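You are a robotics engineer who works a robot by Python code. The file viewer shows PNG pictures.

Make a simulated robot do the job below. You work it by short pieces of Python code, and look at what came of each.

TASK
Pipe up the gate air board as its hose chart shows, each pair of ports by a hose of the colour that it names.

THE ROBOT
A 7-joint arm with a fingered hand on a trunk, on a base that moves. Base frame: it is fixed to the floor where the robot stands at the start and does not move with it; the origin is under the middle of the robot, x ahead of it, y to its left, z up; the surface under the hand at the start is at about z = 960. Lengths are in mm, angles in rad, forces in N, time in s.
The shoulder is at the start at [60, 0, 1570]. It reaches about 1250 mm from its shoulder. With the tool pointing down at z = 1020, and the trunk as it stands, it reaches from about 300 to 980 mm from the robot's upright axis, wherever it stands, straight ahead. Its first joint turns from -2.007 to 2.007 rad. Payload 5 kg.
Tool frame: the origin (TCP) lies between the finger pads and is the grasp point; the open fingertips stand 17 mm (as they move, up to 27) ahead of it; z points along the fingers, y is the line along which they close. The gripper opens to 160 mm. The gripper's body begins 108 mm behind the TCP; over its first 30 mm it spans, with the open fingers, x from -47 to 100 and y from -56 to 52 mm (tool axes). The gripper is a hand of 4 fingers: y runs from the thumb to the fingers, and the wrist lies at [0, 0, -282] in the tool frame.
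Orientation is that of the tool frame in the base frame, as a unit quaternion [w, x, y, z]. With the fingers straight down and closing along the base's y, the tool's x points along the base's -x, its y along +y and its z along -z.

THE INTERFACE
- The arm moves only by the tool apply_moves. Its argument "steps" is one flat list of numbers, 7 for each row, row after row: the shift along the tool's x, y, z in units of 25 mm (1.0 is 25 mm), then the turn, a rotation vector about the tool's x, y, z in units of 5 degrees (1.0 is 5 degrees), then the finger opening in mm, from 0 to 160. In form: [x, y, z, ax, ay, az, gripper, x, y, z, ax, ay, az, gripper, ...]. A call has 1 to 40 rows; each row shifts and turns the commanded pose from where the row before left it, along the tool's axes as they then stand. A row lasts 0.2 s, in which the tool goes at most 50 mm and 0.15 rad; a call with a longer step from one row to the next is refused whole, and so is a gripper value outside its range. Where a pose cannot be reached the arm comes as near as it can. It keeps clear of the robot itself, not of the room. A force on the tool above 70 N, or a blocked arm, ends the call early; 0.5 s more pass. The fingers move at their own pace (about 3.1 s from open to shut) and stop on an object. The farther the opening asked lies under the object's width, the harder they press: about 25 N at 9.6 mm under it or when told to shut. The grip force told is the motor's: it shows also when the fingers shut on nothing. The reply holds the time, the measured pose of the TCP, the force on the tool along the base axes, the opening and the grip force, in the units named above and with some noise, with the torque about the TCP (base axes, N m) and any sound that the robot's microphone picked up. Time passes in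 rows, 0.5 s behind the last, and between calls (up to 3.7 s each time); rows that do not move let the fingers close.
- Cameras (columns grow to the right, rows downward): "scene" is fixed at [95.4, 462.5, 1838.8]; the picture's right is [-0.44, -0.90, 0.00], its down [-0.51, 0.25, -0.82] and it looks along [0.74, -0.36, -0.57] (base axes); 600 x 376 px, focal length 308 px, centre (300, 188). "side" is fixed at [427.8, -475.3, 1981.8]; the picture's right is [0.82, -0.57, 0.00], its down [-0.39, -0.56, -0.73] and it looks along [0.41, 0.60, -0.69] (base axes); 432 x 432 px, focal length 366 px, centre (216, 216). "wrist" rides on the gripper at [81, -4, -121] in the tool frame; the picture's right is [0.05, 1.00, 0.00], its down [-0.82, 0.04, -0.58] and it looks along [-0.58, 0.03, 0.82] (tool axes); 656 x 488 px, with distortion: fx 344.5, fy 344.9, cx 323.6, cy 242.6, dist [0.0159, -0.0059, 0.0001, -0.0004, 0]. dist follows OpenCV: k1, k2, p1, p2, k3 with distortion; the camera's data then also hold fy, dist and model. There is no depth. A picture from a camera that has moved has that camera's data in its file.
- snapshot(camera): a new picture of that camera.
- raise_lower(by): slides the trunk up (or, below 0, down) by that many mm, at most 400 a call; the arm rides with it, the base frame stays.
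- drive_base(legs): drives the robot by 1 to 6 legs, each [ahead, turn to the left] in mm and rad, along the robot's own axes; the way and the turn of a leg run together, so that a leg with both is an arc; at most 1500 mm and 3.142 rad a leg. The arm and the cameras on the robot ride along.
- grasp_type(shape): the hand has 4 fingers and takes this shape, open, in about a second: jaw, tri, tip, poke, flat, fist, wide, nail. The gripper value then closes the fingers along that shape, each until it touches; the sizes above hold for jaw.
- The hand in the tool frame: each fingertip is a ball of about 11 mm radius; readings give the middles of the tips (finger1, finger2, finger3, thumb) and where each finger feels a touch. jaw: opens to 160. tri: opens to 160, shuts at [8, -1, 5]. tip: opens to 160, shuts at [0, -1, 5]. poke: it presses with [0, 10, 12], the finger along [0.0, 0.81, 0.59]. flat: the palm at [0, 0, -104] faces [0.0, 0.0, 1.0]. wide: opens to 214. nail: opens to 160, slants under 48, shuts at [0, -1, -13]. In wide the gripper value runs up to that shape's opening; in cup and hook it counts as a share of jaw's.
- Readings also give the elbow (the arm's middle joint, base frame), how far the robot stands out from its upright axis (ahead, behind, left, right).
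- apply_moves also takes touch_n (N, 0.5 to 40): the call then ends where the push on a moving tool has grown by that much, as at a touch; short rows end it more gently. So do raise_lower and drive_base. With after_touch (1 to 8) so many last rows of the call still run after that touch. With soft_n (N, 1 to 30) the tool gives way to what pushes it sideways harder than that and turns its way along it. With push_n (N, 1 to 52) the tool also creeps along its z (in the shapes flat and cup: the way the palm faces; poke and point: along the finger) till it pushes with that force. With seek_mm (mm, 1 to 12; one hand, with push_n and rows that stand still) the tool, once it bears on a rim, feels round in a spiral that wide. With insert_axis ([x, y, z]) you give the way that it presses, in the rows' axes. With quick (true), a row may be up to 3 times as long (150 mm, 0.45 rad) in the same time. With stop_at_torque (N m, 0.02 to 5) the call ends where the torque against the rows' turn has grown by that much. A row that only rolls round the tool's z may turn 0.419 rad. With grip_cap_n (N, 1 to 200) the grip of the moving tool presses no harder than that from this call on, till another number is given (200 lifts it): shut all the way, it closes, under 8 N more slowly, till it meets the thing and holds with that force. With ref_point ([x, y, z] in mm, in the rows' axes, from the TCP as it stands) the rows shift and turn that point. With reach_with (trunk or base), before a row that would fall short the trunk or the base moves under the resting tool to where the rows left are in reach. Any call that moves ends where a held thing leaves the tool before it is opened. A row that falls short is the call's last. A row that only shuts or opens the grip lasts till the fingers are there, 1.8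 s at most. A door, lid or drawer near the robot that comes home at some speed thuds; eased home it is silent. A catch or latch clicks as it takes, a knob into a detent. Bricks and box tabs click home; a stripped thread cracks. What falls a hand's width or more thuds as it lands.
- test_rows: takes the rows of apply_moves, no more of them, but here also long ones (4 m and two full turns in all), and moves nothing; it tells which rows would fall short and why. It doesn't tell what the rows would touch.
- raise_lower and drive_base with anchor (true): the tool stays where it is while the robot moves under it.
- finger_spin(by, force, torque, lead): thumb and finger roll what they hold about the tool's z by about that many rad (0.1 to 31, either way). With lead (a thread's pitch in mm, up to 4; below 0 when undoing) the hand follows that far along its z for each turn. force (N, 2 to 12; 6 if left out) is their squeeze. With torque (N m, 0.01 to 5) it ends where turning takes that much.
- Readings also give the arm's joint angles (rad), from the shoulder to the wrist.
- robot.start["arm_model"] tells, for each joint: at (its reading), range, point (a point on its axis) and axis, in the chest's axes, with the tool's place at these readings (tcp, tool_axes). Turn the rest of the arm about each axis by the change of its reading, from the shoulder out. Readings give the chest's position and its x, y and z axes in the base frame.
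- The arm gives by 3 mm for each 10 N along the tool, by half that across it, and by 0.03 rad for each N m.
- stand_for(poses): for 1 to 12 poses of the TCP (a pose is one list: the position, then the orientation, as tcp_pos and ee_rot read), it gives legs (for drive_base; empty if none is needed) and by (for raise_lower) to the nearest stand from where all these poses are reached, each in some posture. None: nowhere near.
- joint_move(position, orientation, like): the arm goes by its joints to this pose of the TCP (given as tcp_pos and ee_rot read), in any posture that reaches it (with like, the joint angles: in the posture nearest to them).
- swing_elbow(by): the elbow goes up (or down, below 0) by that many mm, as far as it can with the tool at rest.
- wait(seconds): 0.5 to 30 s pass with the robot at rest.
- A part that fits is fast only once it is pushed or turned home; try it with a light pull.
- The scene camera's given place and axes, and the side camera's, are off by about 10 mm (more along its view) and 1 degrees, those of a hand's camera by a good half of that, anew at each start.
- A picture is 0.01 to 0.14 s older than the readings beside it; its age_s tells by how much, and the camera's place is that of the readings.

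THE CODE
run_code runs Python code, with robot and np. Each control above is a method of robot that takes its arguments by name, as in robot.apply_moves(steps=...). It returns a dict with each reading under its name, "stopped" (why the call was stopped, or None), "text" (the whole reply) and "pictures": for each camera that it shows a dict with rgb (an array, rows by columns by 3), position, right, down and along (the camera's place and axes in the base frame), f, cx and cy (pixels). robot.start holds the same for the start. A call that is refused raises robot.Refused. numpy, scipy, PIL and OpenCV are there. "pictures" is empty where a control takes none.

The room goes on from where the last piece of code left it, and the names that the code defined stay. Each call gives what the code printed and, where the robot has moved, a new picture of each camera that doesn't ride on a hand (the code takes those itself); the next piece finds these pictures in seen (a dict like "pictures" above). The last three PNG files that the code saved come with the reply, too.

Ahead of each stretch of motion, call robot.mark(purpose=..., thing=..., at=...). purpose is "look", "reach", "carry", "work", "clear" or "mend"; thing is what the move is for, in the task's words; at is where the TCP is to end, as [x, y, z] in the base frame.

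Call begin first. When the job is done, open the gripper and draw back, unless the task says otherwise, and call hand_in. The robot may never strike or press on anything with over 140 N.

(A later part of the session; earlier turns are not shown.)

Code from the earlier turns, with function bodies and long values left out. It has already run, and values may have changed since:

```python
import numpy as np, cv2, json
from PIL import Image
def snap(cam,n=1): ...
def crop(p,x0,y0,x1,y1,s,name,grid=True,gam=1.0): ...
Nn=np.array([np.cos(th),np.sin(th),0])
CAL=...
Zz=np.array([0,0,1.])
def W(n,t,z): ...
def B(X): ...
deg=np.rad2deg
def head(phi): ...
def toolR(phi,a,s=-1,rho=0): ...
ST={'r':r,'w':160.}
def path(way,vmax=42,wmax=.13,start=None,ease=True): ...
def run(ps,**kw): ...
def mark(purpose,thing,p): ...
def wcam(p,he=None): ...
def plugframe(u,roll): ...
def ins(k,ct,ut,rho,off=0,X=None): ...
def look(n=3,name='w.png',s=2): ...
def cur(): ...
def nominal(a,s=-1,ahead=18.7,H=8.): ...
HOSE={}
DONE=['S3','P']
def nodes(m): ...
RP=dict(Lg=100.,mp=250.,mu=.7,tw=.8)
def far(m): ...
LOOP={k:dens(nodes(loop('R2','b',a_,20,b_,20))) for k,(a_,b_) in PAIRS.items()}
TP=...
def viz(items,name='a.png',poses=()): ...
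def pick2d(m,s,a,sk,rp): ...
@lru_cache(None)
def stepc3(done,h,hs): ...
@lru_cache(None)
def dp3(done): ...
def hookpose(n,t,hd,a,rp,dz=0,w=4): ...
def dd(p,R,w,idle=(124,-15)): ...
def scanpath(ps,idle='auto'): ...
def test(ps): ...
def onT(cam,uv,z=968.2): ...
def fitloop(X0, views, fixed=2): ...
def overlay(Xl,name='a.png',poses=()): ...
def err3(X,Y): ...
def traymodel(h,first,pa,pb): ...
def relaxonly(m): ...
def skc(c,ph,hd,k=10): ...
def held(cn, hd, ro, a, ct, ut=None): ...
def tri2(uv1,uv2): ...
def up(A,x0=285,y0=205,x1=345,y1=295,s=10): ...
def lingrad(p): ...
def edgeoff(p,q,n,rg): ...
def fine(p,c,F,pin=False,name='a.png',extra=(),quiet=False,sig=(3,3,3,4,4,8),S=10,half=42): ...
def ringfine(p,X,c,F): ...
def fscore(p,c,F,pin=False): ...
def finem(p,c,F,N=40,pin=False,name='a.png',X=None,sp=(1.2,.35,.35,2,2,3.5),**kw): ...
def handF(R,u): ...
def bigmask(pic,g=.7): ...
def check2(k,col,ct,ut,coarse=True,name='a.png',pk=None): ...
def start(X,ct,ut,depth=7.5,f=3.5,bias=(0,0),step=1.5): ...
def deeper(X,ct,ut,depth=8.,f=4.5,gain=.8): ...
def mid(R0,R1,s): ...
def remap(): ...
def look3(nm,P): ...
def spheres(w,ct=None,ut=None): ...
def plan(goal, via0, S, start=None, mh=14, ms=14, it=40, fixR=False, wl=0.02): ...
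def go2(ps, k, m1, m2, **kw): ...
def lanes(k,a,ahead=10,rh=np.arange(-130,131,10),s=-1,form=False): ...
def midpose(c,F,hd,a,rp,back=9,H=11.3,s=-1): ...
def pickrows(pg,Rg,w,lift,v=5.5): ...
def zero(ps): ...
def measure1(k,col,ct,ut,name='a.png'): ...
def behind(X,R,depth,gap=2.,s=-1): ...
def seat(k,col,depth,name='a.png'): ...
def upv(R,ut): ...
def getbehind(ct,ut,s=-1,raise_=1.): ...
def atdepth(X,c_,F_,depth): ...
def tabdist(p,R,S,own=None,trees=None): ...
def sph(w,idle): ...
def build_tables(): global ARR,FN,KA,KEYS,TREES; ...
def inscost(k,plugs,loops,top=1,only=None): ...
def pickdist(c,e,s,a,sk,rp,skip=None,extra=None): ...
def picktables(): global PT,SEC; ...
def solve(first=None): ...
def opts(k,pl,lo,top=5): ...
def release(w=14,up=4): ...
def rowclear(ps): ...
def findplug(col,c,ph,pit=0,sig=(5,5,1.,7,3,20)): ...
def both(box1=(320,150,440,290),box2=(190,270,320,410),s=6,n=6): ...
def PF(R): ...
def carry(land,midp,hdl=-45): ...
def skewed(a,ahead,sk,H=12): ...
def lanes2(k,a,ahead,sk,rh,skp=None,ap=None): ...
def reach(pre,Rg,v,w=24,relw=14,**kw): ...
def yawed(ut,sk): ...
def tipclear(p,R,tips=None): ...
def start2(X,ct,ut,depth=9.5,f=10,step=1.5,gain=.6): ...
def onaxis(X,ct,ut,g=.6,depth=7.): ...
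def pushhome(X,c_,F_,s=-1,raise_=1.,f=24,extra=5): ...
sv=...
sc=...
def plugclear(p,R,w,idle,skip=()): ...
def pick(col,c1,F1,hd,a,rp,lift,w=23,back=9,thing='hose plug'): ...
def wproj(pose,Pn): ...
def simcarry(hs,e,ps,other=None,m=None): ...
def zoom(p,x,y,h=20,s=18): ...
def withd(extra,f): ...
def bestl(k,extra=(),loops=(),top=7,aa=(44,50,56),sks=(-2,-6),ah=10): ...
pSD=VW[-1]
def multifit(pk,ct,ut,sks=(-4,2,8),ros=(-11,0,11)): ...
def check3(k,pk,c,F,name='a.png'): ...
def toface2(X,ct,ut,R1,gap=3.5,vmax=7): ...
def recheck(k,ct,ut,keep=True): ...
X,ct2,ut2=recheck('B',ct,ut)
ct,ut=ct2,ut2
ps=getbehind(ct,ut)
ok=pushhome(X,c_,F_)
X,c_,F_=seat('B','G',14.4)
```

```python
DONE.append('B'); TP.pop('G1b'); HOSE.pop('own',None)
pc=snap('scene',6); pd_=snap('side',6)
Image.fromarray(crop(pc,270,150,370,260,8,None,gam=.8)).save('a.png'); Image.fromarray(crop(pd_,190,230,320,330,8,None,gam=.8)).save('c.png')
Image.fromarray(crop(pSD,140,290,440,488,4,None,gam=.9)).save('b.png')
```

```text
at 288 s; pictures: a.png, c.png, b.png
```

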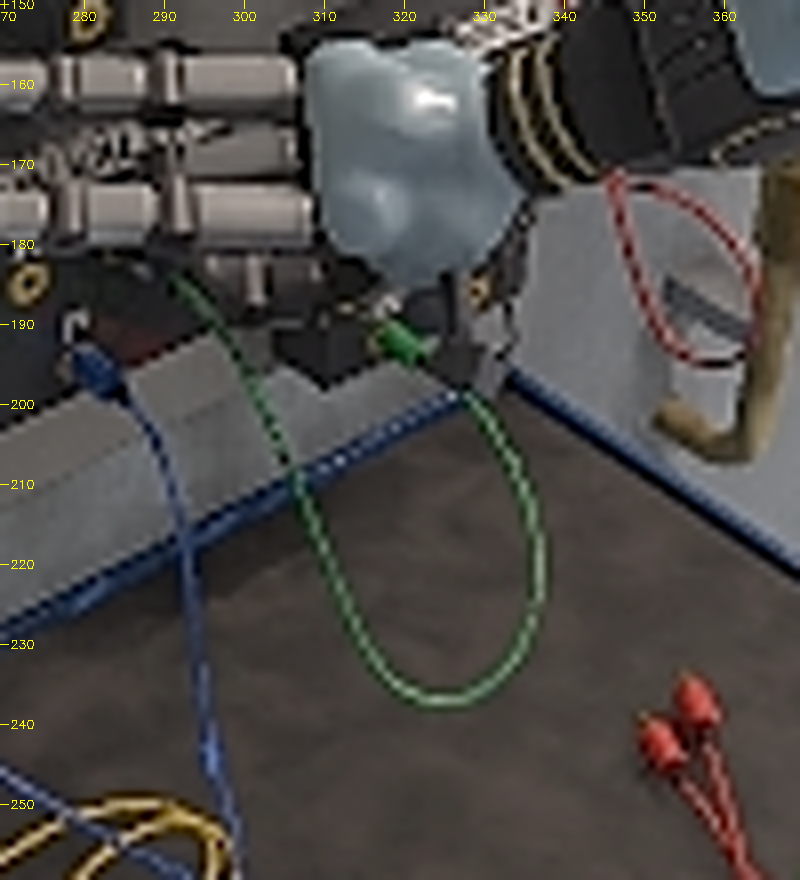

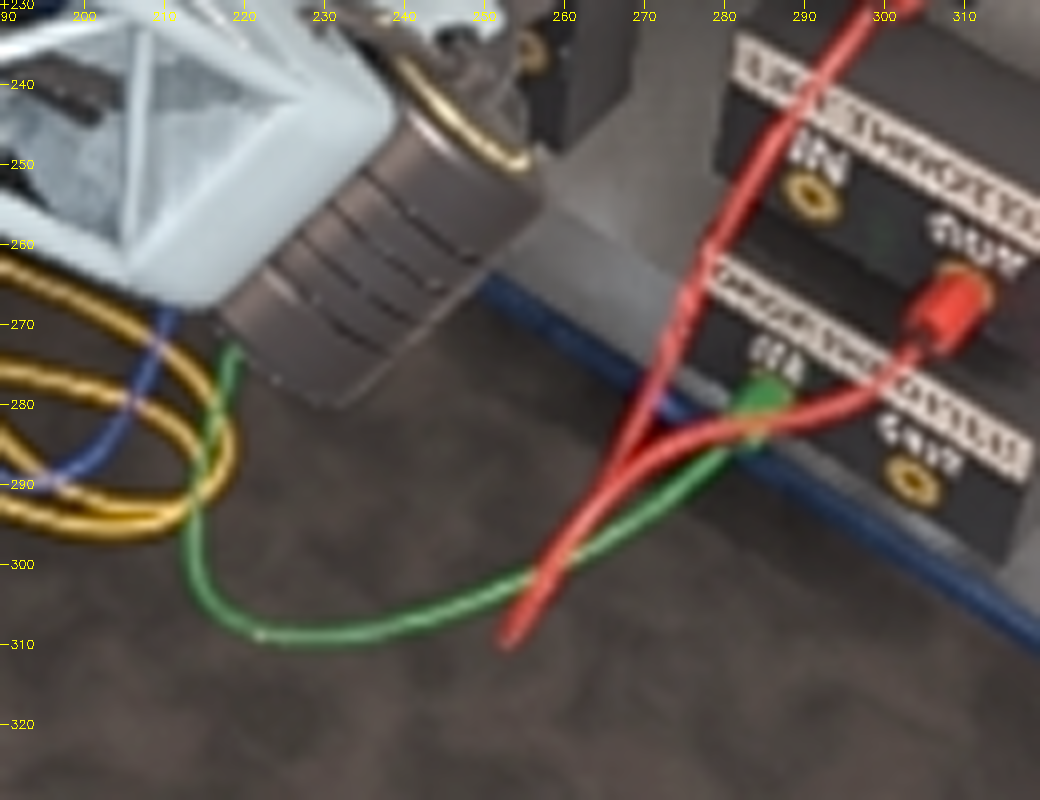

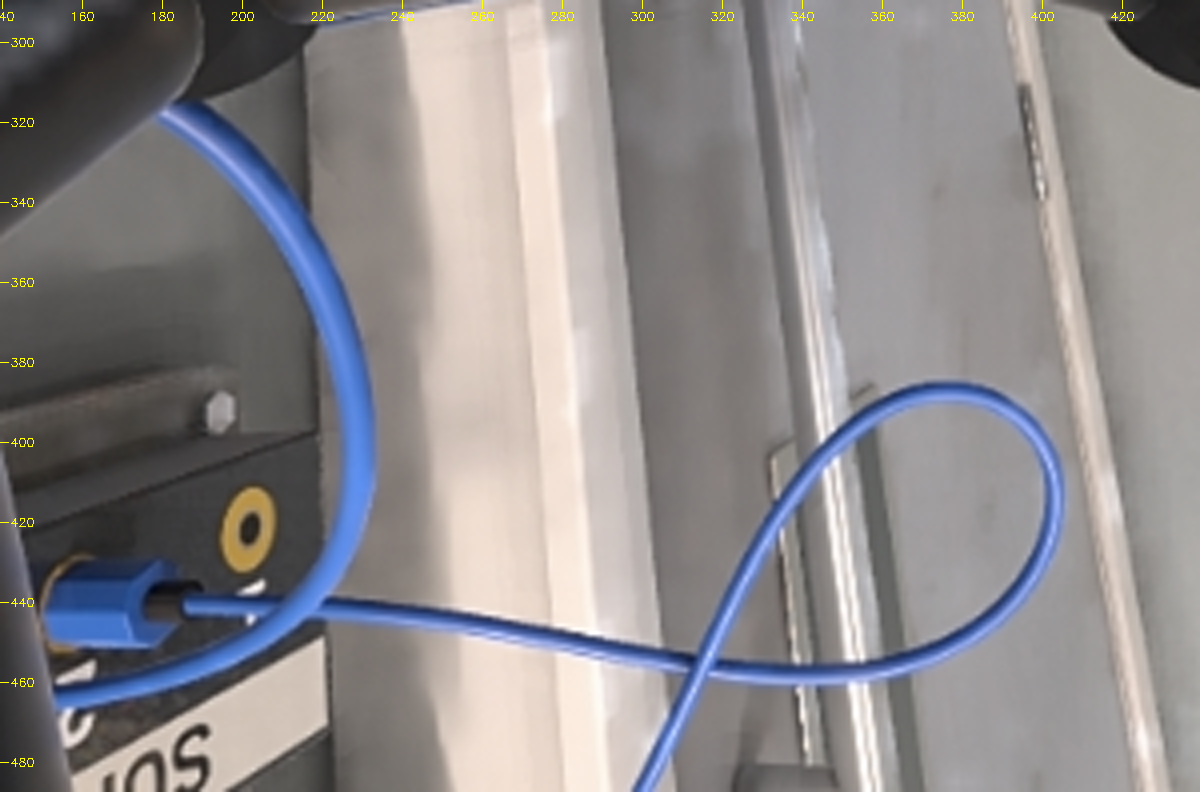

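```python
wv=np.array([(190,440.5),(220,441.5),(250,444.5),(280,450),(310,455),(340,458),(365,456),(385,446),(398,432),(403,414),(400,399),(388,389),(375,387.5),(360,392),(345,404),(332,422),(322,442),(312,463),(301,485)],float)
X0=np.array([(915,101.5,1104),(870,104,1104),(825,118,1105),(780,145,1108),(738,170,1108),(715,172,1082),(735,155,1062),(772,135,1090),(808,130,1145),(862,148,1200),(915,154.3,1214)],float)
Xs=fitloop(X0,[(pc,CAL['scene'],sc),(pd_,CAL['side'],sv),(pSD,wcam(pSD),wv)]); print(Xs[::5].round())
scG=np.array([(292,184.5),(297,190),(302,199),(306,208),(310,218),(314,228),(318,234.5),(324,237),(330,235.5),(335,229),(337,220),(335.5,211),(332,203),(328,199)],float)
svG=np.array([(218.5,274),(216.5,282),(214,291),(213.5,298),(216,305),(222,308.7),(231,309),(242,307),(252,303.5),(262,299),(272,292.5),(280,286)],float)
X0=np.array([(915,-283.6,1103),(870,-280,1098),(825,-262,1088),(785,-232,1075),(755,-192,1066),(745,-155,1080),(765,-135,1115),(800,-127,1160),(835,-121,1200),(872,-118,1224),(915,-118.2,1229)],float)
Xg=fitloop(X0,[(pc,CAL['scene'],scG),(pd_,CAL['side'],svG)]); print(Xg[::5].round()); overlay([Xs,Xg])
```

```text
rms px 0.26 length 505.0
[[ 915.  102. 1104.]
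 [ 891.  102. 1106.]
 [ 865.  105. 1108.]
 [ 839.  112. 1112.]
 [ 812.  125. 1121.]
 [ 784.  141. 1131.]
 [ 754.  155. 1134.]
 [ 730.  163. 1122.]
 [ 718.  161. 1100.]
 [ 724.  150. 1083.]
 [ 742.  140. 1080.]
 [ 765.  135. 1094.]
 [ 787.  133. 1122.]
 [ 813.  136. 1157.]
 [ 849.  145. 1191.]
 [ 886.  153. 1214.]]
rms px 0.18 length 504.0
[[ 915. -284. 1103.]
 [ 881. -284. 1103.]
 [ 847. -278. 1102.]
 [ 815. -266. 1098.]
 [ 787. -249. 1091.]
 [ 764. -227. 1080.]
 [ 749. -202. 1067.]
 [ 745. -176. 1060.]
 [ 752. -154. 1062.]
 [ 768. -140. 1075.]
 [ 787. -134. 1100.]
 [ 806. -131. 1133.]
 [ 826. -129. 1166.]
 [ 845. -127. 1193.]
 [ 866. -125. 1214.]
 [ 889. -123. 1226.]]
at 288 s; pictures: a.png
```

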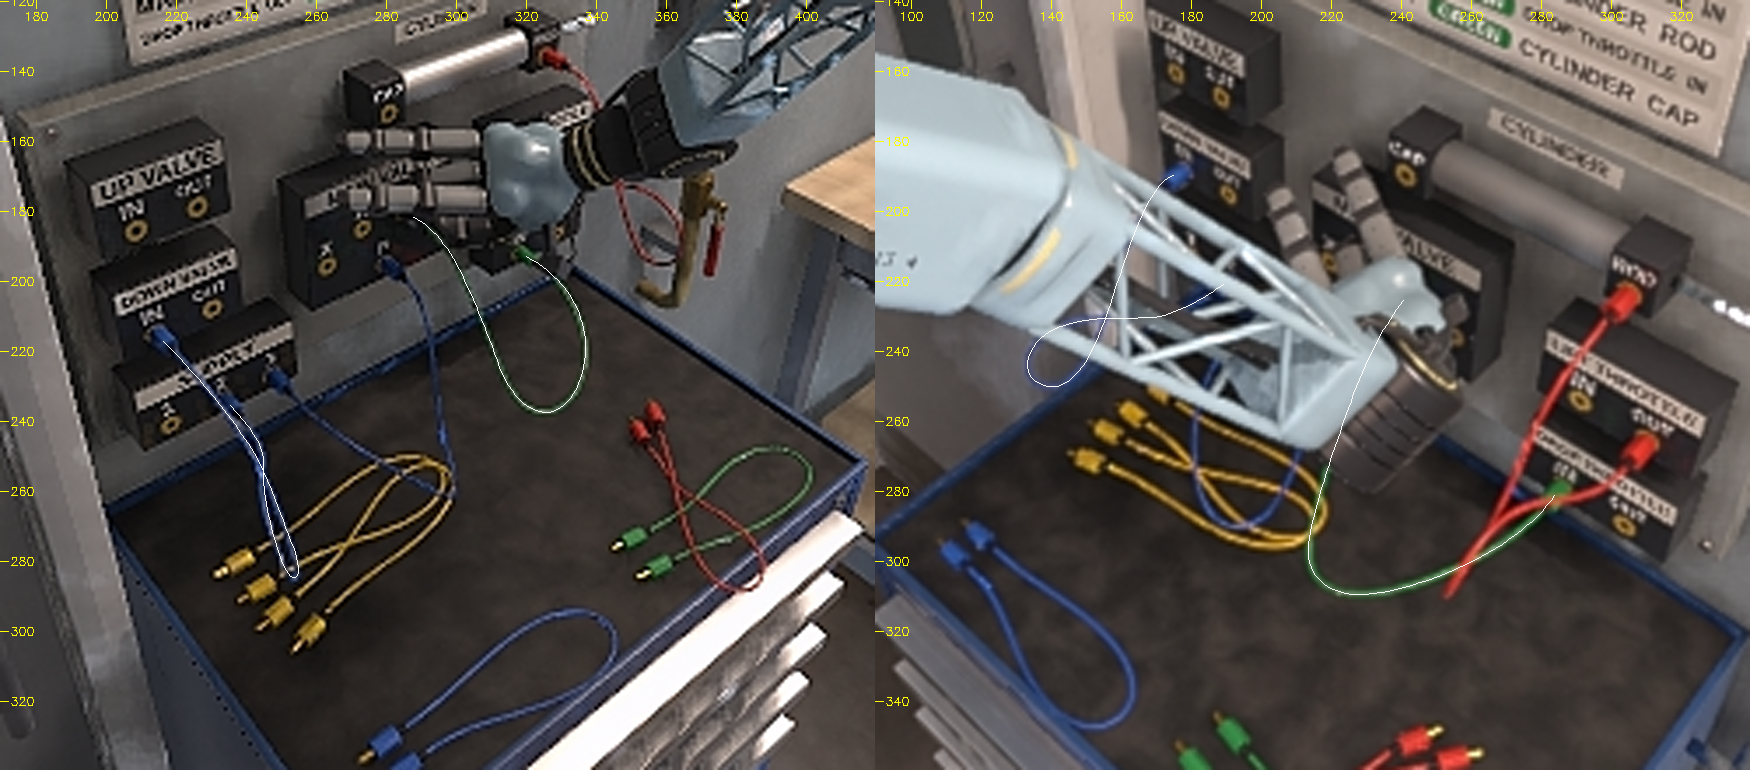

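```python
HOSE['SD']=LOOP['SD']=Xs; HOSE['BT']=LOOP['BT']=Xg; remap()
bestl('Y',top=4); bestl('X',['Y'],top=4); bestl('DO',['Y'],top=4); bestl('DO',['Y','X'],top=3); bestl('X',['Y','DO'],['DY'],top=4); bestl('UO',['Y','DO','X'],['DY'],top=3); bestl('S1',top=4); bestl('S1',['Y','DO','X','UO'],['DY','UX'],top=3); bestl('UI',['S1','Y','DO','X','UO'],['DY','UX'],top=3); bestl('UO',['Y','DO','X','S1','UI'],['DY','SU'],top=3)
```

```text
Y () ()
    7.4 (110, 50, -2, (13, 'f3', 'LIFT'), (5, 'body', 'BT'))
    5.5 (-75, 44, -2, (12, 'f3', 'plugP'), (-5, 'f1', 'BT'))
    4.0 (125, 44, -6, (7, 'f3', 'LIFT'), (-1, 'body', 'BT'))
    3.3 (-60, 44, -6, (6, 'f3', 'plugP'), (-4, 'f2', 'SP'))
X ['Y'] ()
    7.7 (-20, 44, -6, (5, 'f3', 'DOWN'), (21, 'f1', 'SP'))
    7.0 (-95, 44, -6, (10, 'f3', 'plugS3'), (5, 'wrist', 'SD'))
    4.2 (35, 44, -2, (4, 'th', 'plugP'), (3, 'th', 'BT'))
    -1.5 (80, 44, -6, (4, 'f3', 'MAIN'), (-14, 'th', 'SP'))
DO ['Y'] ()
    9.9 (110, 44, -2, (11, 'f3', 'UP'), (18, 'th', 'SD'))
    8.4 (40, 44, -6, (6, 'f3', 'DOWN'), (30, 'f2', 'SD'))
    7.9 (125, 44, -2, (8, 'f3', 'MAIN'), (8, 'th', 'SD'))
    4.0 (5, 50, -6, (2, 'f3', 'DOWN'), (11, 'f2', 'SD'))
DO ['Y', 'X'] ()
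    9.9 (110, 44, -2, (11, 'f3', 'UP'), (18, 'th', 'SD'))
    8.4 (40, 44, -6, (6, 'f3', 'DOWN'), (30, 'f2', 'SD'))
    7.9 (125, 44, -2, (8, 'f3', 'MAIN'), (8, 'th', 'SD'))
X ['Y', 'DO'] ['DY']
    4.2 (35, 44, -2, (4, 'th', 'plugP'), (3, 'th', 'BT'))
    1.0 (-105, 44, -2, (11, 'f3', 'plugS3'), (-21, 'body', 'DY'))
    -0.7 (-90, 44, -6, (7, 'f3', 'plugS3'), (-22, 'body', 'DY'))
    -1.1 (-25, 44, -6, (0, 'f3', 'plugDO'), (0, 'f3', 'DY'))
UO ['Y', 'DO', 'X'] ['DY']
    11.1 (40, 44, -2, (8, 'f3', 'UP'), (87, 'th', 'DY'))
    10.8 (55, 44, -2, (31, 'f3', 'board'), (77, 'th', 'DY'))
    10.6 (70, 44, -2, (30, 'th', 'DOWN'), (65, 'th', 'DY'))
S1 () ()
    2.8 (-115, 50, -2, (1, 'f3', 'tray'), (20, 'cam', 'SD'))
    0.1 (-100, 50, -2, (-2, 'f3', 'tray'), (18, 'cam', 'SD'))
    -1.6 (-85, 44, -6, (1, 'f3', 'tray'), (-2, 'cam', 'SD'))
    -7.9 (55, 44, -6, (-3, 'f1', 'frame'), (-13, 'f3', 'SD'))
S1 ['Y', 'DO', 'X', 'UO'] ['DY', 'UX']
    2.8 (-115, 50, -2, (1, 'f3', 'tray'), (20, 'cam', 'SD'))
    0.1 (-100, 50, -2, (-2, 'f3', 'tray'), (18, 'cam', 'SD'))
    -1.6 (-85, 44, -6, (1, 'f3', 'tray'), (-2, 'cam', 'SD'))
UI ['S1', 'Y', 'DO', 'X', 'UO'] ['DY', 'UX']
    9.5 (95, 56, -6, (17, 'th', 'plugDO'), (15, 'body', 'UX'))
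    9.1 (75, 56, -6, (15, 'th', 'plugUO'), (12, 'th', 'UX'))
    6.8 (60, 56, -2, (6, 'f1', 'frame'), (7, 'th', 'UX'))
UO ['Y', 'DO', 'X', 'S1', 'UI'] ['DY', 'SU']
    11.1 (40, 44, -2, (8, 'f3', 'UP'), (34, 'f2', 'SU'))
    10.8 (55, 44, -2, (31, 'f3', 'board'), (40, 'f2', 'SU'))
    10.6 (70, 44, -2, (30, 'th', 'DOWN'), (41, 'nails', 'SU'))
at 288 s; pictures: none, as the robot has not moved
```

```python
def pickopts(nm,v=None,aa=(44,50,56),sks=range(-42,31,6),rps=(8,14,22,30),top=4,w=24,mxh=82):
    n,t,ph=v or TP[nm]; c=W(n,t,968.2); out=[]
    for a in aa:
        for sk in sks:
            if ph+sk>mxh: continue
            for rp in rps:
                pg,Rg=midpose(c,plugframe(head(ph),0),ph+sk,a,rp,back=9); h,s=dd(pg,Rg,w); s2=dd(pg+Zz*18-head(ph+sk)*6,Rg,w)[1]; pl=plugclear(pg,Rg,w,(124,-15),[nm])
                so=min(s[0],s2[0]); out.append((min(so[0],12)/3+min(h[0][0],5)+min(pl[0][0],3)/2-(sk/25)**2-(rp-8)/8,a,ph+sk,rp,h[0],so,pl[0]))
    out.sort(key=lambda x:-x[0]); print(nm,(n,t,ph)); s=[]
    for x in out:
        if not any(x[1]==y[1] and abs(x[2]-y[2])<10 for y in s): s.append(x)
    for x in s[:top]: print('   ',round(x[0],1),x[1:])
for nm in ('Y2b','Y2a','Y1b','Y1a'): pickopts(nm)
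```

```text
Y2b (746, 133, 99)
    6.6 (44, 57, 14, (19, 'cam', 'tray'), (11, 'body', 'SP'), (6, 'f1', 'B1a'))
    6.6 (50, 57, 14, (22, 'f1', 'tray'), (11, 'body', 'SP'), (8, 'f1', 'B1a'))
    6.6 (56, 57, 14, (24, 'f1', 'tray'), (11, 'body', 'SP'), (10, 'f1', 'B1a'))
    2.3 (56, 81, 8, (11, 'f1', 'tray'), (-11, 'body', 'SP'), (4, 'f1', 'B1a'))
Y2a (781, 145.5, 100)
    1.8 (44, 58, 8, (6, 'f1', 'tray'), (-1, 'body', 'SP'), (0, 'f2', 'Y2b'))
    1.3 (50, 58, 8, (9, 'f1', 'tray'), (-4, 'f3', 'SD'), (1, 'f2', 'Y2b'))
    0.8 (56, 64, 8, (11, 'f1', 'tray'), (-8, 'f3', 'SD'), (1, 'f2', 'Y2b'))
    -3.4 (44, 70, 8, (6, 'f1', 'tray'), (-18, 'body', 'SP'), (-2, 'th', 'Y1b'))
Y1b (815, 143, 90)
    -1.8 (56, 48, 8, (9, 'f1', 'rimL'), (-12, 'f3', 'SD'), (0, 'f2', 'Y2a'))
    -2.2 (50, 48, 8, (7, 'f1', 'rimL'), (-13, 'f3', 'SD'), (0, 'f2', 'Y2a'))
    -2.2 (44, 48, 8, (4, 'f1', 'rimL'), (-10, 'f3', 'SD'), (0, 'f2', 'Y2a'))
    -2.6 (56, 78, 8, (11, 'f1', 'tray'), (-19, 'body', 'SP'), (-2, 'f2', 'Y2a'))
Y1a (854, 143, 90)
    -2.8 (44, 66, 14, (6, 'body', 'plugS3'), (-23, 'body', 'SP'), (4, 'f2', 'Y1b'))
    -3.2 (50, 54, 8, (9, 'f1', 'tray'), (-20, 'wrist', 'SP'), (1, 'f2', 'Y1b'))
    -3.3 (56, 60, 8, (8, 'body', 'plugS3'), (-22, 'body', 'SP'), (1, 'f2', 'Y1b'))
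    -3.4 (56, 48, 14, (14, 'body', 'plugS3'), (-19, 'body', 'SP'), (5, 'f2', 'Y1b'))
at 288 s; pictures: none, as the robot has not moved
```

```python
for a in (44,48):
  for sk in (1,-3,-6): lanes2('X',a,11,sk,[-105,-100,-95,-90,-85,-28,-24,-20,-16,-12,28,32,36,40,44])
cY=W(746,133,968.2); phY=99
for a in (45,):
  for hd in (82,76,70):
    for rp in (9,13):
      pg,Rg=midpose(cY,plugframe(head(phY),0),hd,a,rp,back=9); print(a,hd,rp,dd(pg,Rg,24),plugclear(pg,Rg,24,(124,-15),['Y2b']),plugclear(pg,Rg,10,None,['Y2b']))
```

```text
X a 44 ah 11 sk 1 None -105:7/7/19[-20 wrist-SD] -100:3/2/14(f3-plugS3)[-8 wrist-SD] -95:1/-2/9(f3-plugS3)[3 f3-SP] -90:-1/-7/4(f3-plugS3)[1 f3-SP] -85:-6/-11/-2(f3-plugS3)[-3 f3-SP] -28:-2/6/9(f3-DOWN) -24:-7/2/13(f3-DOWN) -20:-9/-2/8(f3-DOWN) -16:-15/-2/6(f3-DOWN) -12:-15/-2/6(f3-DOWN) 28:4/2/13(f3-UP)[6 th-BT] 32:8/2/10(f3-UP)[6 th-BT] 36:6/5/10[4 th-SP] 40:4/4/12(th-plugP)[0 th-SP] 44:3/3/13(th-plugP)[-4 th-SP]
X a 44 ah 11 sk -3 None -105:14/14/26[-21 wrist-SD] -100:10/10/22[-8 wrist-SD] -95:6/5/17[6 f3-SP] -90:3/0/12(f3-plugS3)[4 f3-SP] -85:1/-5/7(f3-plugS3)[1 f3-SP] -28:-1/8/15(f3-SUP) -24:1/13/17(f3-SUP) -20:-2/9/20(f3-DOWN) -16:-7/6/16(f3-DOWN) -12:-9/6/15(f3-DOWN) 28:-1/12/12(f3-DOWN)[3 th-BT] 32:2/8/10(f3-DOWN)[3 th-BT] 36:5/5/9[4 th-BT] 40:3/3/9(th-plugP)[1 th-SP] 44:1/1/9(th-plugP)[-3 th-SP]
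X a 44 ah 11 sk -6 None -105:19/20/31[-21 wrist-SD] -100:15/16/27[-8 wrist-SD] -95:11/11/23[6 wrist-SD] -90:7/7/19[6 f3-SP] -85:4/2/14(f3-plugS3)[4 f3-SP] -28:-3/13/21(f3-SUP) -24:4/15/22(f3-SUP) -20:6/18/24 -16:1/14/25(f3-DOWN) -12:-3/13/22(f3-DOWN) 28:-2/7/11(f3-DOWN)[1 th-BT] 32:2/9/9(f3-DOWN)[1 th-BT] 36:6/6/7[2 th-BT] 40:3/3/6(th-plugP)[2 th-BT] 44:0/0/6(th-plugP)[-2 th-SP]
X a 48 ah 11 sk 1 None -105:4/3/14(f3-plugS3)[-30 wrist-SD] -100:1/-1/10(f3-plugS3)[-14 wrist-SD] -95:0/-5/5(f3-plugS3)[2 wrist-SD] -90:-1/-8/1(f3-plugS3)[1 f3-SP] -85:-4/-10/-4(f3-plugS3)[-2 f3-SP] -28:-2/5/7(f3-DOWN) -24:-6/1/11(f3-DOWN) -20:-10/-4/6(f3-DOWN) -16:-12/-4/4(f3-DOWN) -12:-15/-4/4(f3-DOWN) 28:3/2/11(f3-UP)[4 th-BT] 32:7/0/8(f3-UP)[5 th-BT] 36:5/3/8(f3-UP)[5 th-BT] 40:4/4/11(th-plugP)[1 th-SP] 44:2/2/11(th-plugP)[-3 th-SP]
X a 48 ah 11 sk -3 None -105:10/10/21[-30 wrist-SD] -100:6/6/17[-14 wrist-SD] -95:3/2/13(f3-plugS3)[2 wrist-SD] -90:1/-3/8(f3-plugS3)[3 f3-SP] -85:1/-8/3(f3-plugS3)[1 f3-SP] -28:-1/7/13(f3-SUP) -24:0/11/15(f3-SUP) -20:-2/8/18(f3-DOWN) -16:-6/5/14(f3-DOWN) -12:-9/5/13(f3-DOWN) 28:-1/9/12(f3-DOWN)[2 th-BT] 32:2/8/10(f3-DOWN)[2 th-BT] 36:5/5/8[2 th-BT] 40:2/2/7(th-plugP)[1 th-SP] 44:0/0/7(th-plugP)[-2 th-SP]
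X a 48 ah 11 sk -6 None -105:14/15/25[-30 wrist-SD] -100:11/11/22[-14 wrist-SD] -95:8/7/18[2 wrist-SD] -90:5/3/14(f3-plugS3)[5 f3-SP] -85:2/-1/10(f3-plugS3)[3 f3-SP] -28:-4/12/19(f3-SUP) -24:3/14/20(f3-SUP) -20:5/16/23 -16:1/12/22(f3-DOWN) -12:-4/11/20(f3-DOWN) 28:-3/4/11(f3-DOWN)[0 th-BT] 32:2/7/9(f3-DOWN)[0 th-BT] 36:6/6/7[0 th-BT] 40:2/2/5(th-plugP)[0 th-BT] 44:-1/-1/4(th-plugP)[-2 th-SP]
45 82 9 ([(9, 'f1', 'tray'), (50, 'f1', 'rimF')], [(-9, 'body', 'SP'), (34, 'wrist', 'BT')]) [(2, 'f1', 'B1a'), (4, 'th', 'Y2a')] [(7, 'th', 'Y2a'), (11, 'f1', 'B1a')]
45 82 13 ([(17, 'f1', 'tray'), (52, 'f1', 'rimF')], [(-10, 'wrist', 'SP'), (24, 'wrist', 'BT')]) [(4, 'th', 'Y2a'), (8, 'f1', 'B1a')] [(6, 'th', 'Y2a'), (9, 'f1', 'B1a')]
45 76 9 ([(9, 'f1', 'tray'), (49, 'f1', 'rimF')], [(-11, 'body', 'SP'), (43, 'f3', 'SD')]) [(-7, 'f1', 'B1a'), (5, 'f1', 'B1b')] [(9, 'f1', 'B1a'), (9, 'th', 'Y2a')]
45 76 13 ([(17, 'f1', 'tray'), (52, 'f1', 'rimF')], [(-10, 'body', 'SP'), (38, 'wrist', 'BT')]) [(2, 'f1', 'B1a'), (7, 'th', 'Y2a')] [(9, 'f1', 'B1a'), (9, 'th', 'Y2a')]
45 70 9 ([(9, 'f1', 'tray'), (50, 'f1', 'rimF')], [(-5, 'body', 'SP'), (41, 'f3', 'SD')]) [(-7, 'f1', 'B1a'), (5, 'f1', 'B1b')] [(9, 'f1', 'B1a'), (12, 'th', 'Y2a')]
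45 70 13 ([(17, 'f1', 'tray'), (52, 'f1', 'rimF')], [(-8, 'body', 'SP'), (37, 'f3', 'SD')]) [(1, 'f1', 'B1a'), (9, 'th', 'Y2a')] [(10, 'f1', 'B1a'), (12, 'th', 'Y2a')]
at 288 s; pictures: none, as the robot has not moved
```

```python
bestl('DO',['Y','X','UO'],['UX'],top=4); print(LOOP['UX'][::8].round()); print(LOOP['DY'][::8].round())
RP.update(Lg=95,mp=220)
ct,ut=nominal(45,-1,11,12); ut=yawed(ut,0)
pg,Rg=midpose(cY,plugframe(head(phY),0),76,45,12,back=9)
goal=ins('X',ct,ut,35,42)
way=[(pg+Zz*22-Nn*10,Rg),held((690,95,1040),66,12,45,ct),held((680,10,1150),35,22,45,ct),held((790,-25,1200),5,33,45,ct),goal]
psx=zero(path([(a_,b_,0) for a_,b_ in way],vmax=36,wmax=.125,start=(pg,Rg))); print(scanpath(psx)); rowclear(psx)
mY2,l2=simcarry('Y2','b',psx+[(*ins('X',ct,ut,35,0),0)]); print(far(mY2))
mY1=traymodel('Y1','b',TP['Y1b'],TP['Y1a'])
viz([(x,(255,255,80)) for x in l2[::6]+l2[-1:]]+[(v,(150,150,255)) for v in HOSE.values()]+[(nodes(mY1),(255,140,0))])
```

```text
DO ['Y', 'X', 'UO'] ['UX']
    1.6 (0, 56, -6, (2, 'f3', 'DOWN'), (1, 'body', 'UX'))
    1.3 (115, 56, -2, (9, 'f3', 'plugX'), (-19, 'body', 'UX'))
    1.1 (40, 44, -6, (6, 'f3', 'DOWN'), (-14, 'f1', 'UX'))
    -3.2 (15, 50, -6, (-2, 'f3', 'DOWN'), (-1, 'f1', 'UX'))
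[[ 915.   98. 1324.]
 [ 865.   98. 1313.]
 [ 825.  105. 1282.]
 [ 792.  114. 1245.]
 [ 761.  122. 1206.]
 [ 736.  103. 1169.]
 [ 750.   57. 1163.]
 [ 782.   20. 1174.]
 [ 823.   -6. 1189.]
 [ 869.  -21. 1201.]]
[[ 915.   98. 1214.]
 [ 865.   90. 1205.]
 [ 826.   70. 1181.]
 [ 795.   45. 1150.]
 [ 769.   16. 1117.]
 [ 760.  -27. 1096.]
 [ 780.  -69. 1114.]
 [ 804. -102. 1144.]
 [ 833. -131. 1174.]
 [ 870. -154. 1197.]]
[(-13, 'body', 'SP', 0), (10, 'f1', 'tray', 0), (10, 'th', 'BT', 15), (26, 'f3', 'DOWN', 15), (33, 'th', 'plugP', 15), (40, 'f3', 'SD', 0)]
[-13, 8, 19, 17, 34, 55, 77, 102, 99, 88, 78, 68, 55, 31, 14, 8]
(array([781., 146., 968.]), 107, 2)
at 288 s; pictures: a.png
```

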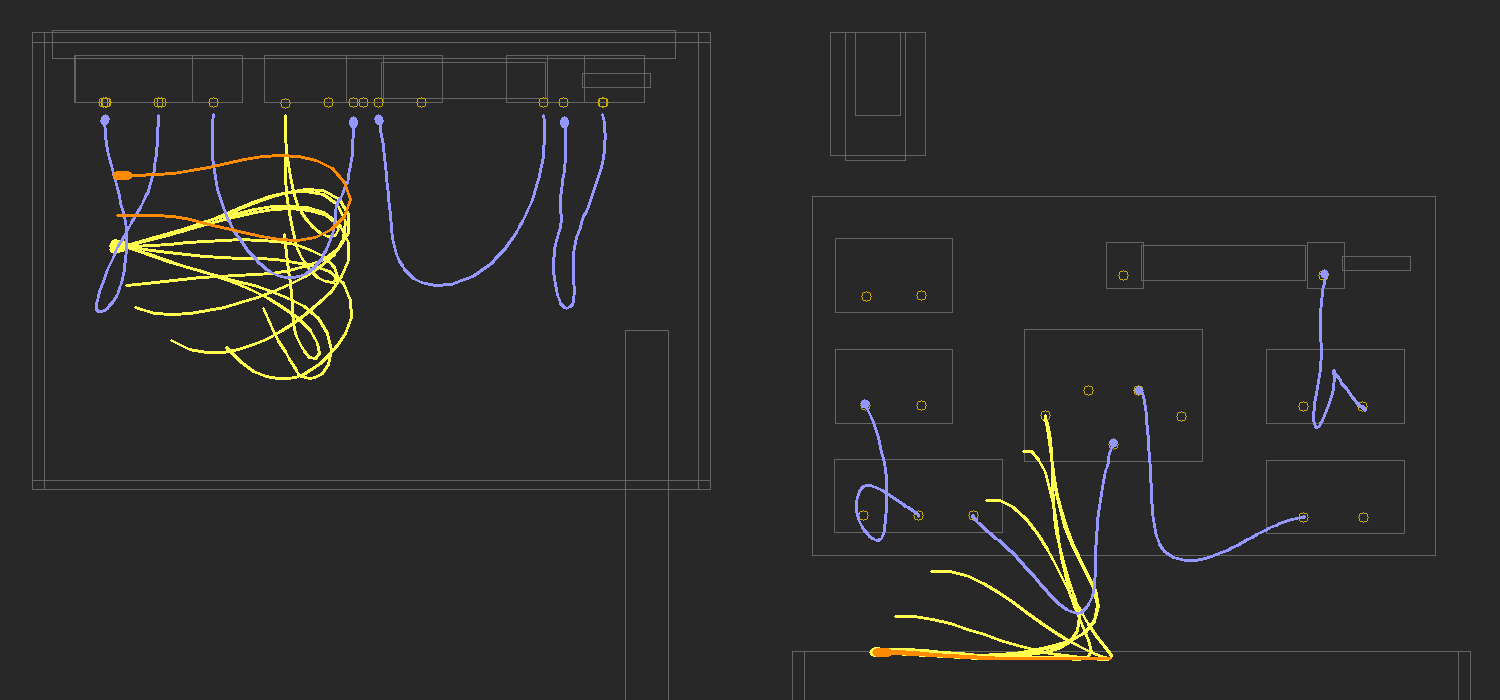

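```python
hd=73; pg,Rg=midpose(cY,plugframe(head(phY),0),hd,47,12,back=9); pre=pg+Zz*20-head(hd)*6-Nn*8
v=[(W(820,-115,1255),toolR(5,47,-1,38)),(W(700,-10,1160),toolR(40,47,-1,22)),(W(690,105,1025),toolR(68,47,-1,12))]
ps=reach(pre,Rg,v,w=25,relw=14,ms=34)
print([B(x[0]).round().astype(int).tolist() for x in ps])
```

```text
plan cost 267.1 -> 22.4 [[847.0, -128.0, 1248.0], [694.0, 28.0, 1174.0], [698.0, 142.0, 1021.0]]
20 rows [(-4, 'body', 'SP', 19), (-3, 'th', 'BT', 0), (-2, 'nails', 'plugB', 0), (17, 'f3', 'CAPb', 0), (36, 'f1', 'tray', 19), (42, 'nails', 'SD', 15)] 
  every row is in reach
fingertips at the last pose, as now bent (base frame): [[561.0, 276.0, 1007.0], [676.0, 294.0, 1002.0], [573.0, 320.0, 1046.0], [704.0, 291.0, 998.0]]
[0, 1, -2, 5, 15, 24, 30, 35, 44, 64, 84, 105, 93, 67, 45, 34, 45, 35, 9, -4]
[[896, -115, 1228], [885, -116, 1230], [881, -118, 1232], [873, -120, 1236], [863, -123, 1241], [853, -125, 1244], [837, -116, 1242], [812, -92, 1231], [785, -64, 1218], [758, -37, 1205], [730, -9, 1192], [706, 19, 1176], [696, 44, 1151], [695, 69, 1119], [696, 93, 1086], [697, 117, 1054], [702, 134, 1025], [715, 135, 1007], [728, 130, 996], [734, 127, 991]]
at 288 s; pictures: scene, side
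```

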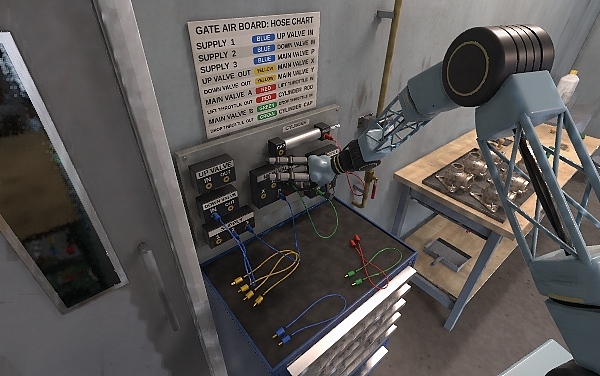

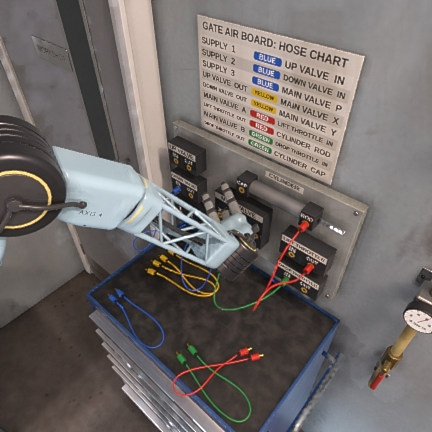

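```python
r=go2(ps,6,('clear','green plug in MAIN VALVE B'),('reach','front yellow hose plug',pg))
c1,F1,ph1=findplug('Y',cY,phY); print(B(c1),ph1)
```

```text
t 289.6 stop None ntz [ 856.1 -124.2 1243.4] F [ 0.6  0.1 -0.4] M [0.01, 0.02, 0.0] w 21.1 gf 0.0 q [0.08, 0.67, -0.08, 1.731, -1.794, -0.82, 0.108]
    fingertips: [[30.3, 125.2, -14.9], [0.6, 22.1, -12.5], [-30.0, 124.2, -14.7], [0.1, -23.8, -13.8]] | joints allow a turn about the tool's z of: [2.793, -3.84]
t 292.8 stop None ntz [737.  127.  989.9] F [ 0.1  0.7 -0.7] M [-0.03, 0.01, 0.02] w 23.5 gf 0.0 q [-0.15, 1.014, 0.01, 1.728, -1.963, -0.846, -0.717]
    fingertips: [[30.3, 125.2, -14.9], [0.6, 22.9, -11.5], [-30.0, 124.2, -14.7], [0.3, -25.3, -14.6]] | joints allow a turn about the tool's z of: [3.665, -2.793]
plug [744.4 129.8 967.5] phi,pitch,roll [105.3  -1.1  -0.2] score 0.75 n 186 med 0.35 sd [0.  0.4 0.1 0.2 0.2 0.3]
fine plug [744.5 132.1 967. ] phi,pitch,roll [107.2   0.3  -0.4] n 200 med 0.13 sd [0.  0.3 0.1 0.1 0.1 0.2]
[744.52899585 132.07439019 967.04330338] 107.167860865957
at 293 s; pictures: scene, side, w.png, a.png
```

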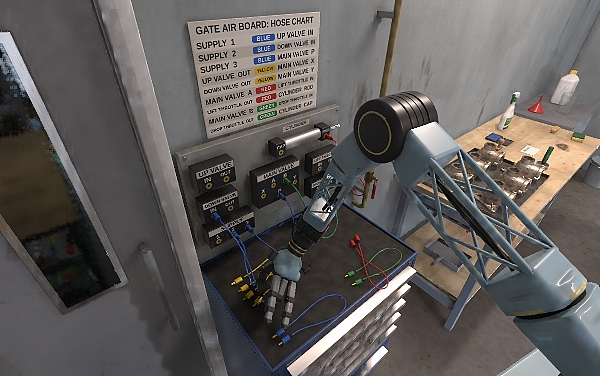

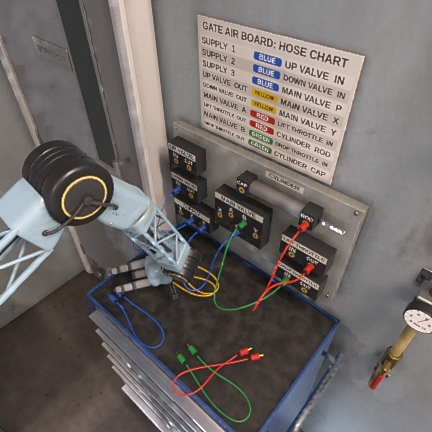

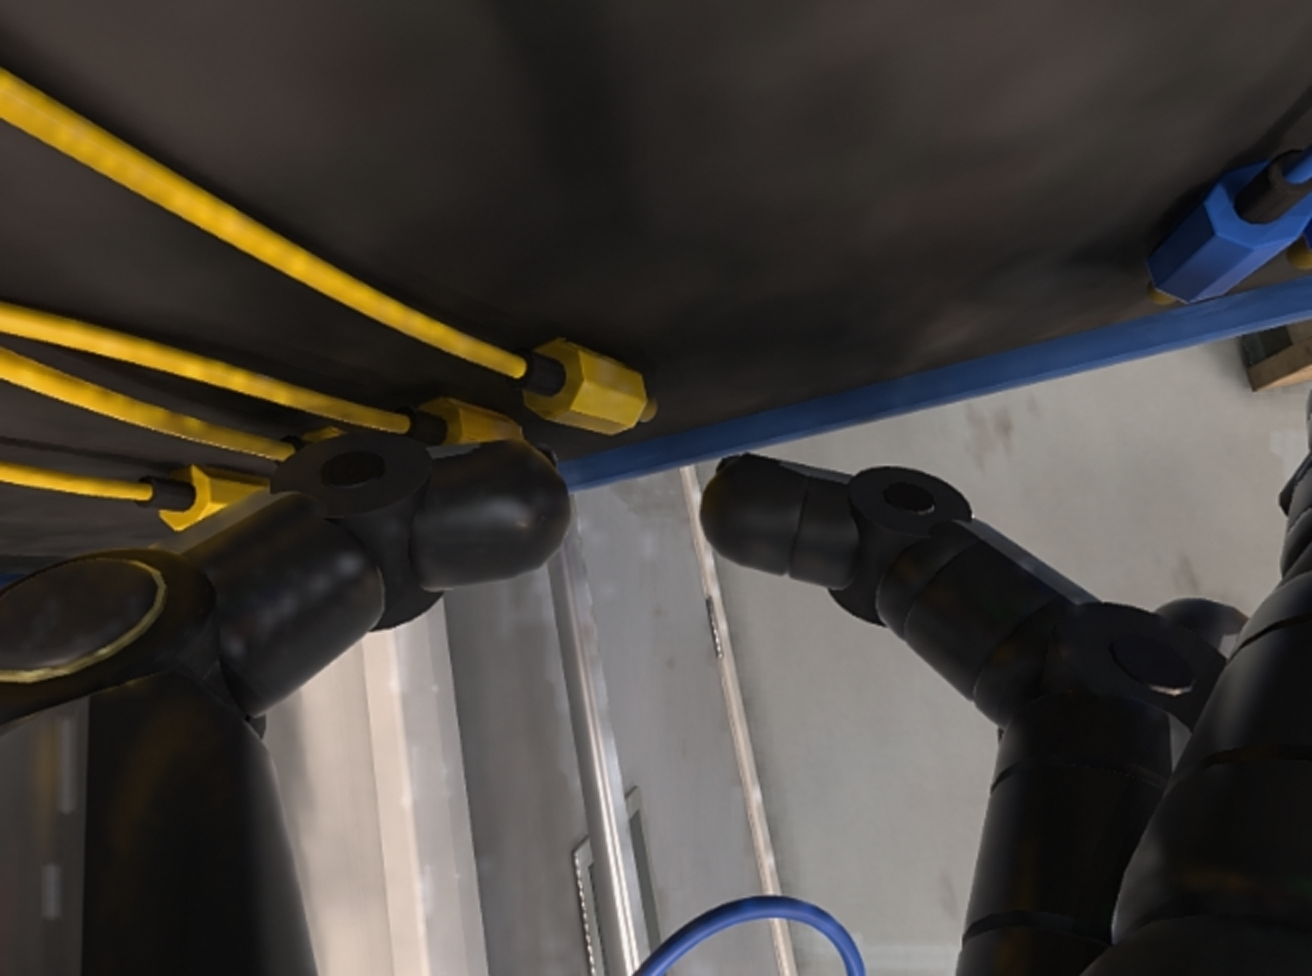

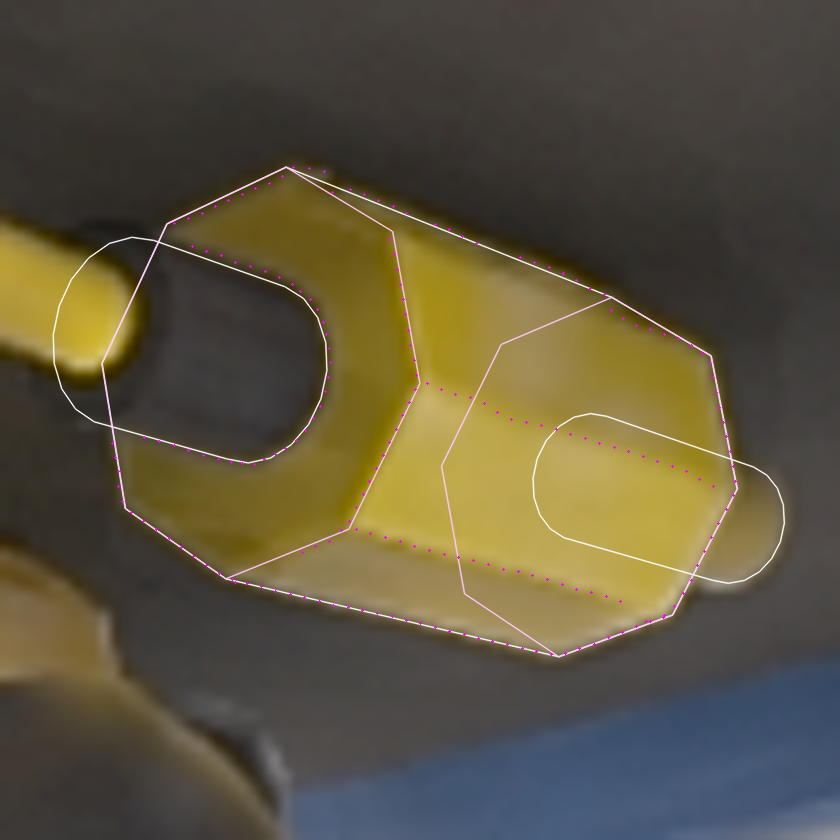

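```python
print([np.round(j['range'],2).tolist() for j in robot.start['arm_model']['joints']] if 'joints' in robot.start['arm_model'] else robot.start['arm_model'])
for hd in (80,86):
    pg,Rg=midpose(c1,F1,hd,47,11,back=9); ps=pickrows(pg,Rg,25,Zz*22-Nn*12); test(ps); print(dd(pg,Rg,25),plugclear(pg,Rg,25,(124,-15),['Y2b']))
```

```text
{'at': [-0.14783, 0.25744, -0.06772, 1.89072, 0.02059, 0.99397, -1.49959], 'range': [[-1.95477, 1.95477], [-0.31416, 2.70526], [-2.56563, 2.56563], [0.03491, 2.56563], [-2.86234, 2.86234], [-2.00713, 2.00713], [-3.00197, 3.00197]], 'point': [[59.9, -0.2, -99.9], [59.9, -0.2, 0.1], [97.6, 5.4, 144.9], [227.3, 21.7, 471.9], [374.0, 33.1, 427.7], [636.0, 51.7, 256.8], [636.0, 51.7, 186.8]], 'axis': [[0.0001, 0.0001, -1.0], [-0.1472, 0.9891, 0.0001], [0.2518, 0.0374, 0.967], [-0.0822, 0.9965, -0.0171], [0.8362, 0.0596, -0.5452], [-0.071, 0.9975, 0.0001], [0.0001, 0.0002, -1.0]], 'slides': [False, False, False, False, False, False, False], 'tcp': [636.1, 51.8, -24.9], 'tool_axes': [[-1.0, 0.0002, -0.0001], [0.0002, 1.0, 0.0002], [0.0001, 0.0002, -1.0]]}
11 rows [(-16, 'body', 'SP', 1), (-7, 'f1', 'tray', 7), (38, 'wrist', 'BT', 5), (41, 'f3', 'SD', 1), (45, 'f3', 'rimL', 7), (49, 'f1', 'rimF', 4)] 
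  every row is in reach
fingertips at the last pose, as now bent (base frame): [[556.0, 262.0, 1006.0], [658.0, 293.0, 1005.0], [562.0, 307.0, 1046.0], [705.0, 294.0, 997.0]]
([(13, 'f1', 'tray'), (49, 'f1', 'rimF')], [(-9, 'body', 'SP'), (38, 'wrist', 'BT')]) [(2, 'f1', 'B1a'), (6, 'th', 'Y2a')]
12 rows [(-19, 'body', 'SP', 1), (-7, 'f1', 'tray', 8), (27, 'wrist', 'BT', 6), (42, 'f3', 'SD', 0), (51, 'f1', 'rimF', 1), (52, 'f3', 'rimL', 8)] 
  every row is in reach
fingertips at the last pose, as now bent (base frame): [[561.0, 249.0, 1006.0], [659.0, 290.0, 1005.0], [562.0, 295.0, 1046.0], [706.0, 297.0, 997.0]]
([(13, 'f1', 'tray'), (51, 'f1', 'rimF')], [(-10, 'wrist', 'SP'), (27, 'wrist', 'BT')]) [(2, 'th', 'Y2a'), (12, 'th', 'Y1b')]
at 293 s; pictures: scene, side
```

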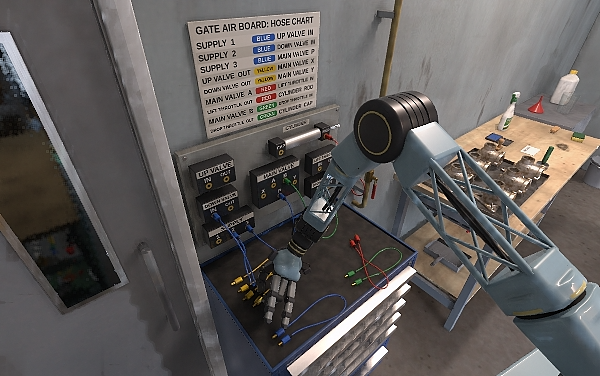

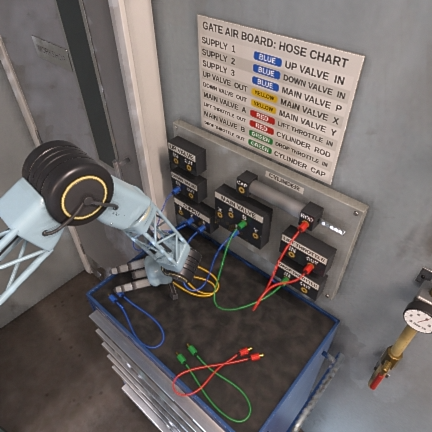

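```python
def pick(col,c1,F1,hd,a,rp,lift,w=23,back=9,thing='hose plug',H=11.3):
    pg,Rg=midpose(c1,F1,hd,a,rp,back=back,H=H); ps=pickrows(pg,Rg,w,lift); print(scanpath(ps))
    mark('reach',thing,pg); r=run(ps,grip_cap_n=17)
    ct,ut=nominal(a,-1,11,12); pk=look(5); c,F=multifit(pk,ct+[0,-.5,0],ut); c,F=fine(pk,c,F,name='a.png',sig=(3,3,3,4,4,4)); p,R=pk['tcp']; ST['Ft']=R.T@F
    ct,ut=R.T@(c-p),R.T@F[:,0]; g=(pk['tips'][1]+pk['tips'][3])/2; print('a',deg(np.arctan2(-ut[0],ut[2])).round(1),'skew',deg(np.arcsin(ut[1])).round(1),'ahead',((ct-g)@ut).round(1)); return ct,ut
ct,ut=pick('Y',c1,F1,84,47,10,Zz*22-Nn*14,w=25,thing='front yellow hose plug')
```

```text
[(-19, 'body', 'SP', 1), (-9, 'f1', 'tray', 7), (33, 'wrist', 'BT', 4), (42, 'f3', 'SD', 0), (48, 'f3', 'rimL', 7), (50, 'f1', 'rimF', 1)]
t 296.1 stop None ntz [728. 132. 991.] F [-0.4  0.3 -0.2] M [-0.03, 0.02, 0.0] w 6.6 gf 13.4 q [-0.169, 1.028, 0.002, 1.67, -2.1, -0.913, -0.754]
    fingertips: [[30.0, 106.7, -2.2], [0.1, 13.1, -11.9], [-29.7, 110.2, -3.0], [0.5, -19.3, -12.9]] | touch: [-, [4.0, 5.4, -1.9], -, [4.8, -10.6, -1.0]] | joints allow a turn about the tool's z of: [3.84, -2.618]
(86, 0.17, 8, -11, array([-1.6, -1.5,  7.6]), np.float64(48.8), np.float64(6.7))
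(76, 0.17, 8, 0, array([-0.6, -1.1,  3.6]), np.float64(55.2), np.float64(8.8))
(76, 0.27, 2, -11, array([-0. , -3.1,  2.7]), np.float64(55.4), np.float64(-0.7))
(71, 0.25, 8, 11, array([-1. , -2. ,  4.4]), np.float64(54.2), np.float64(4.7))
fine plug [729.7 137.4 989.2] phi,pitch,roll [90.1  6.2  4.4] n 76 med 0.15 sd [0.1 0.4 0.2 0.3 0.5 0.5]
a 52.2 skew 7.3 ahead 12.4
at 297 s; pictures: scene, side, w.png, a.png
```

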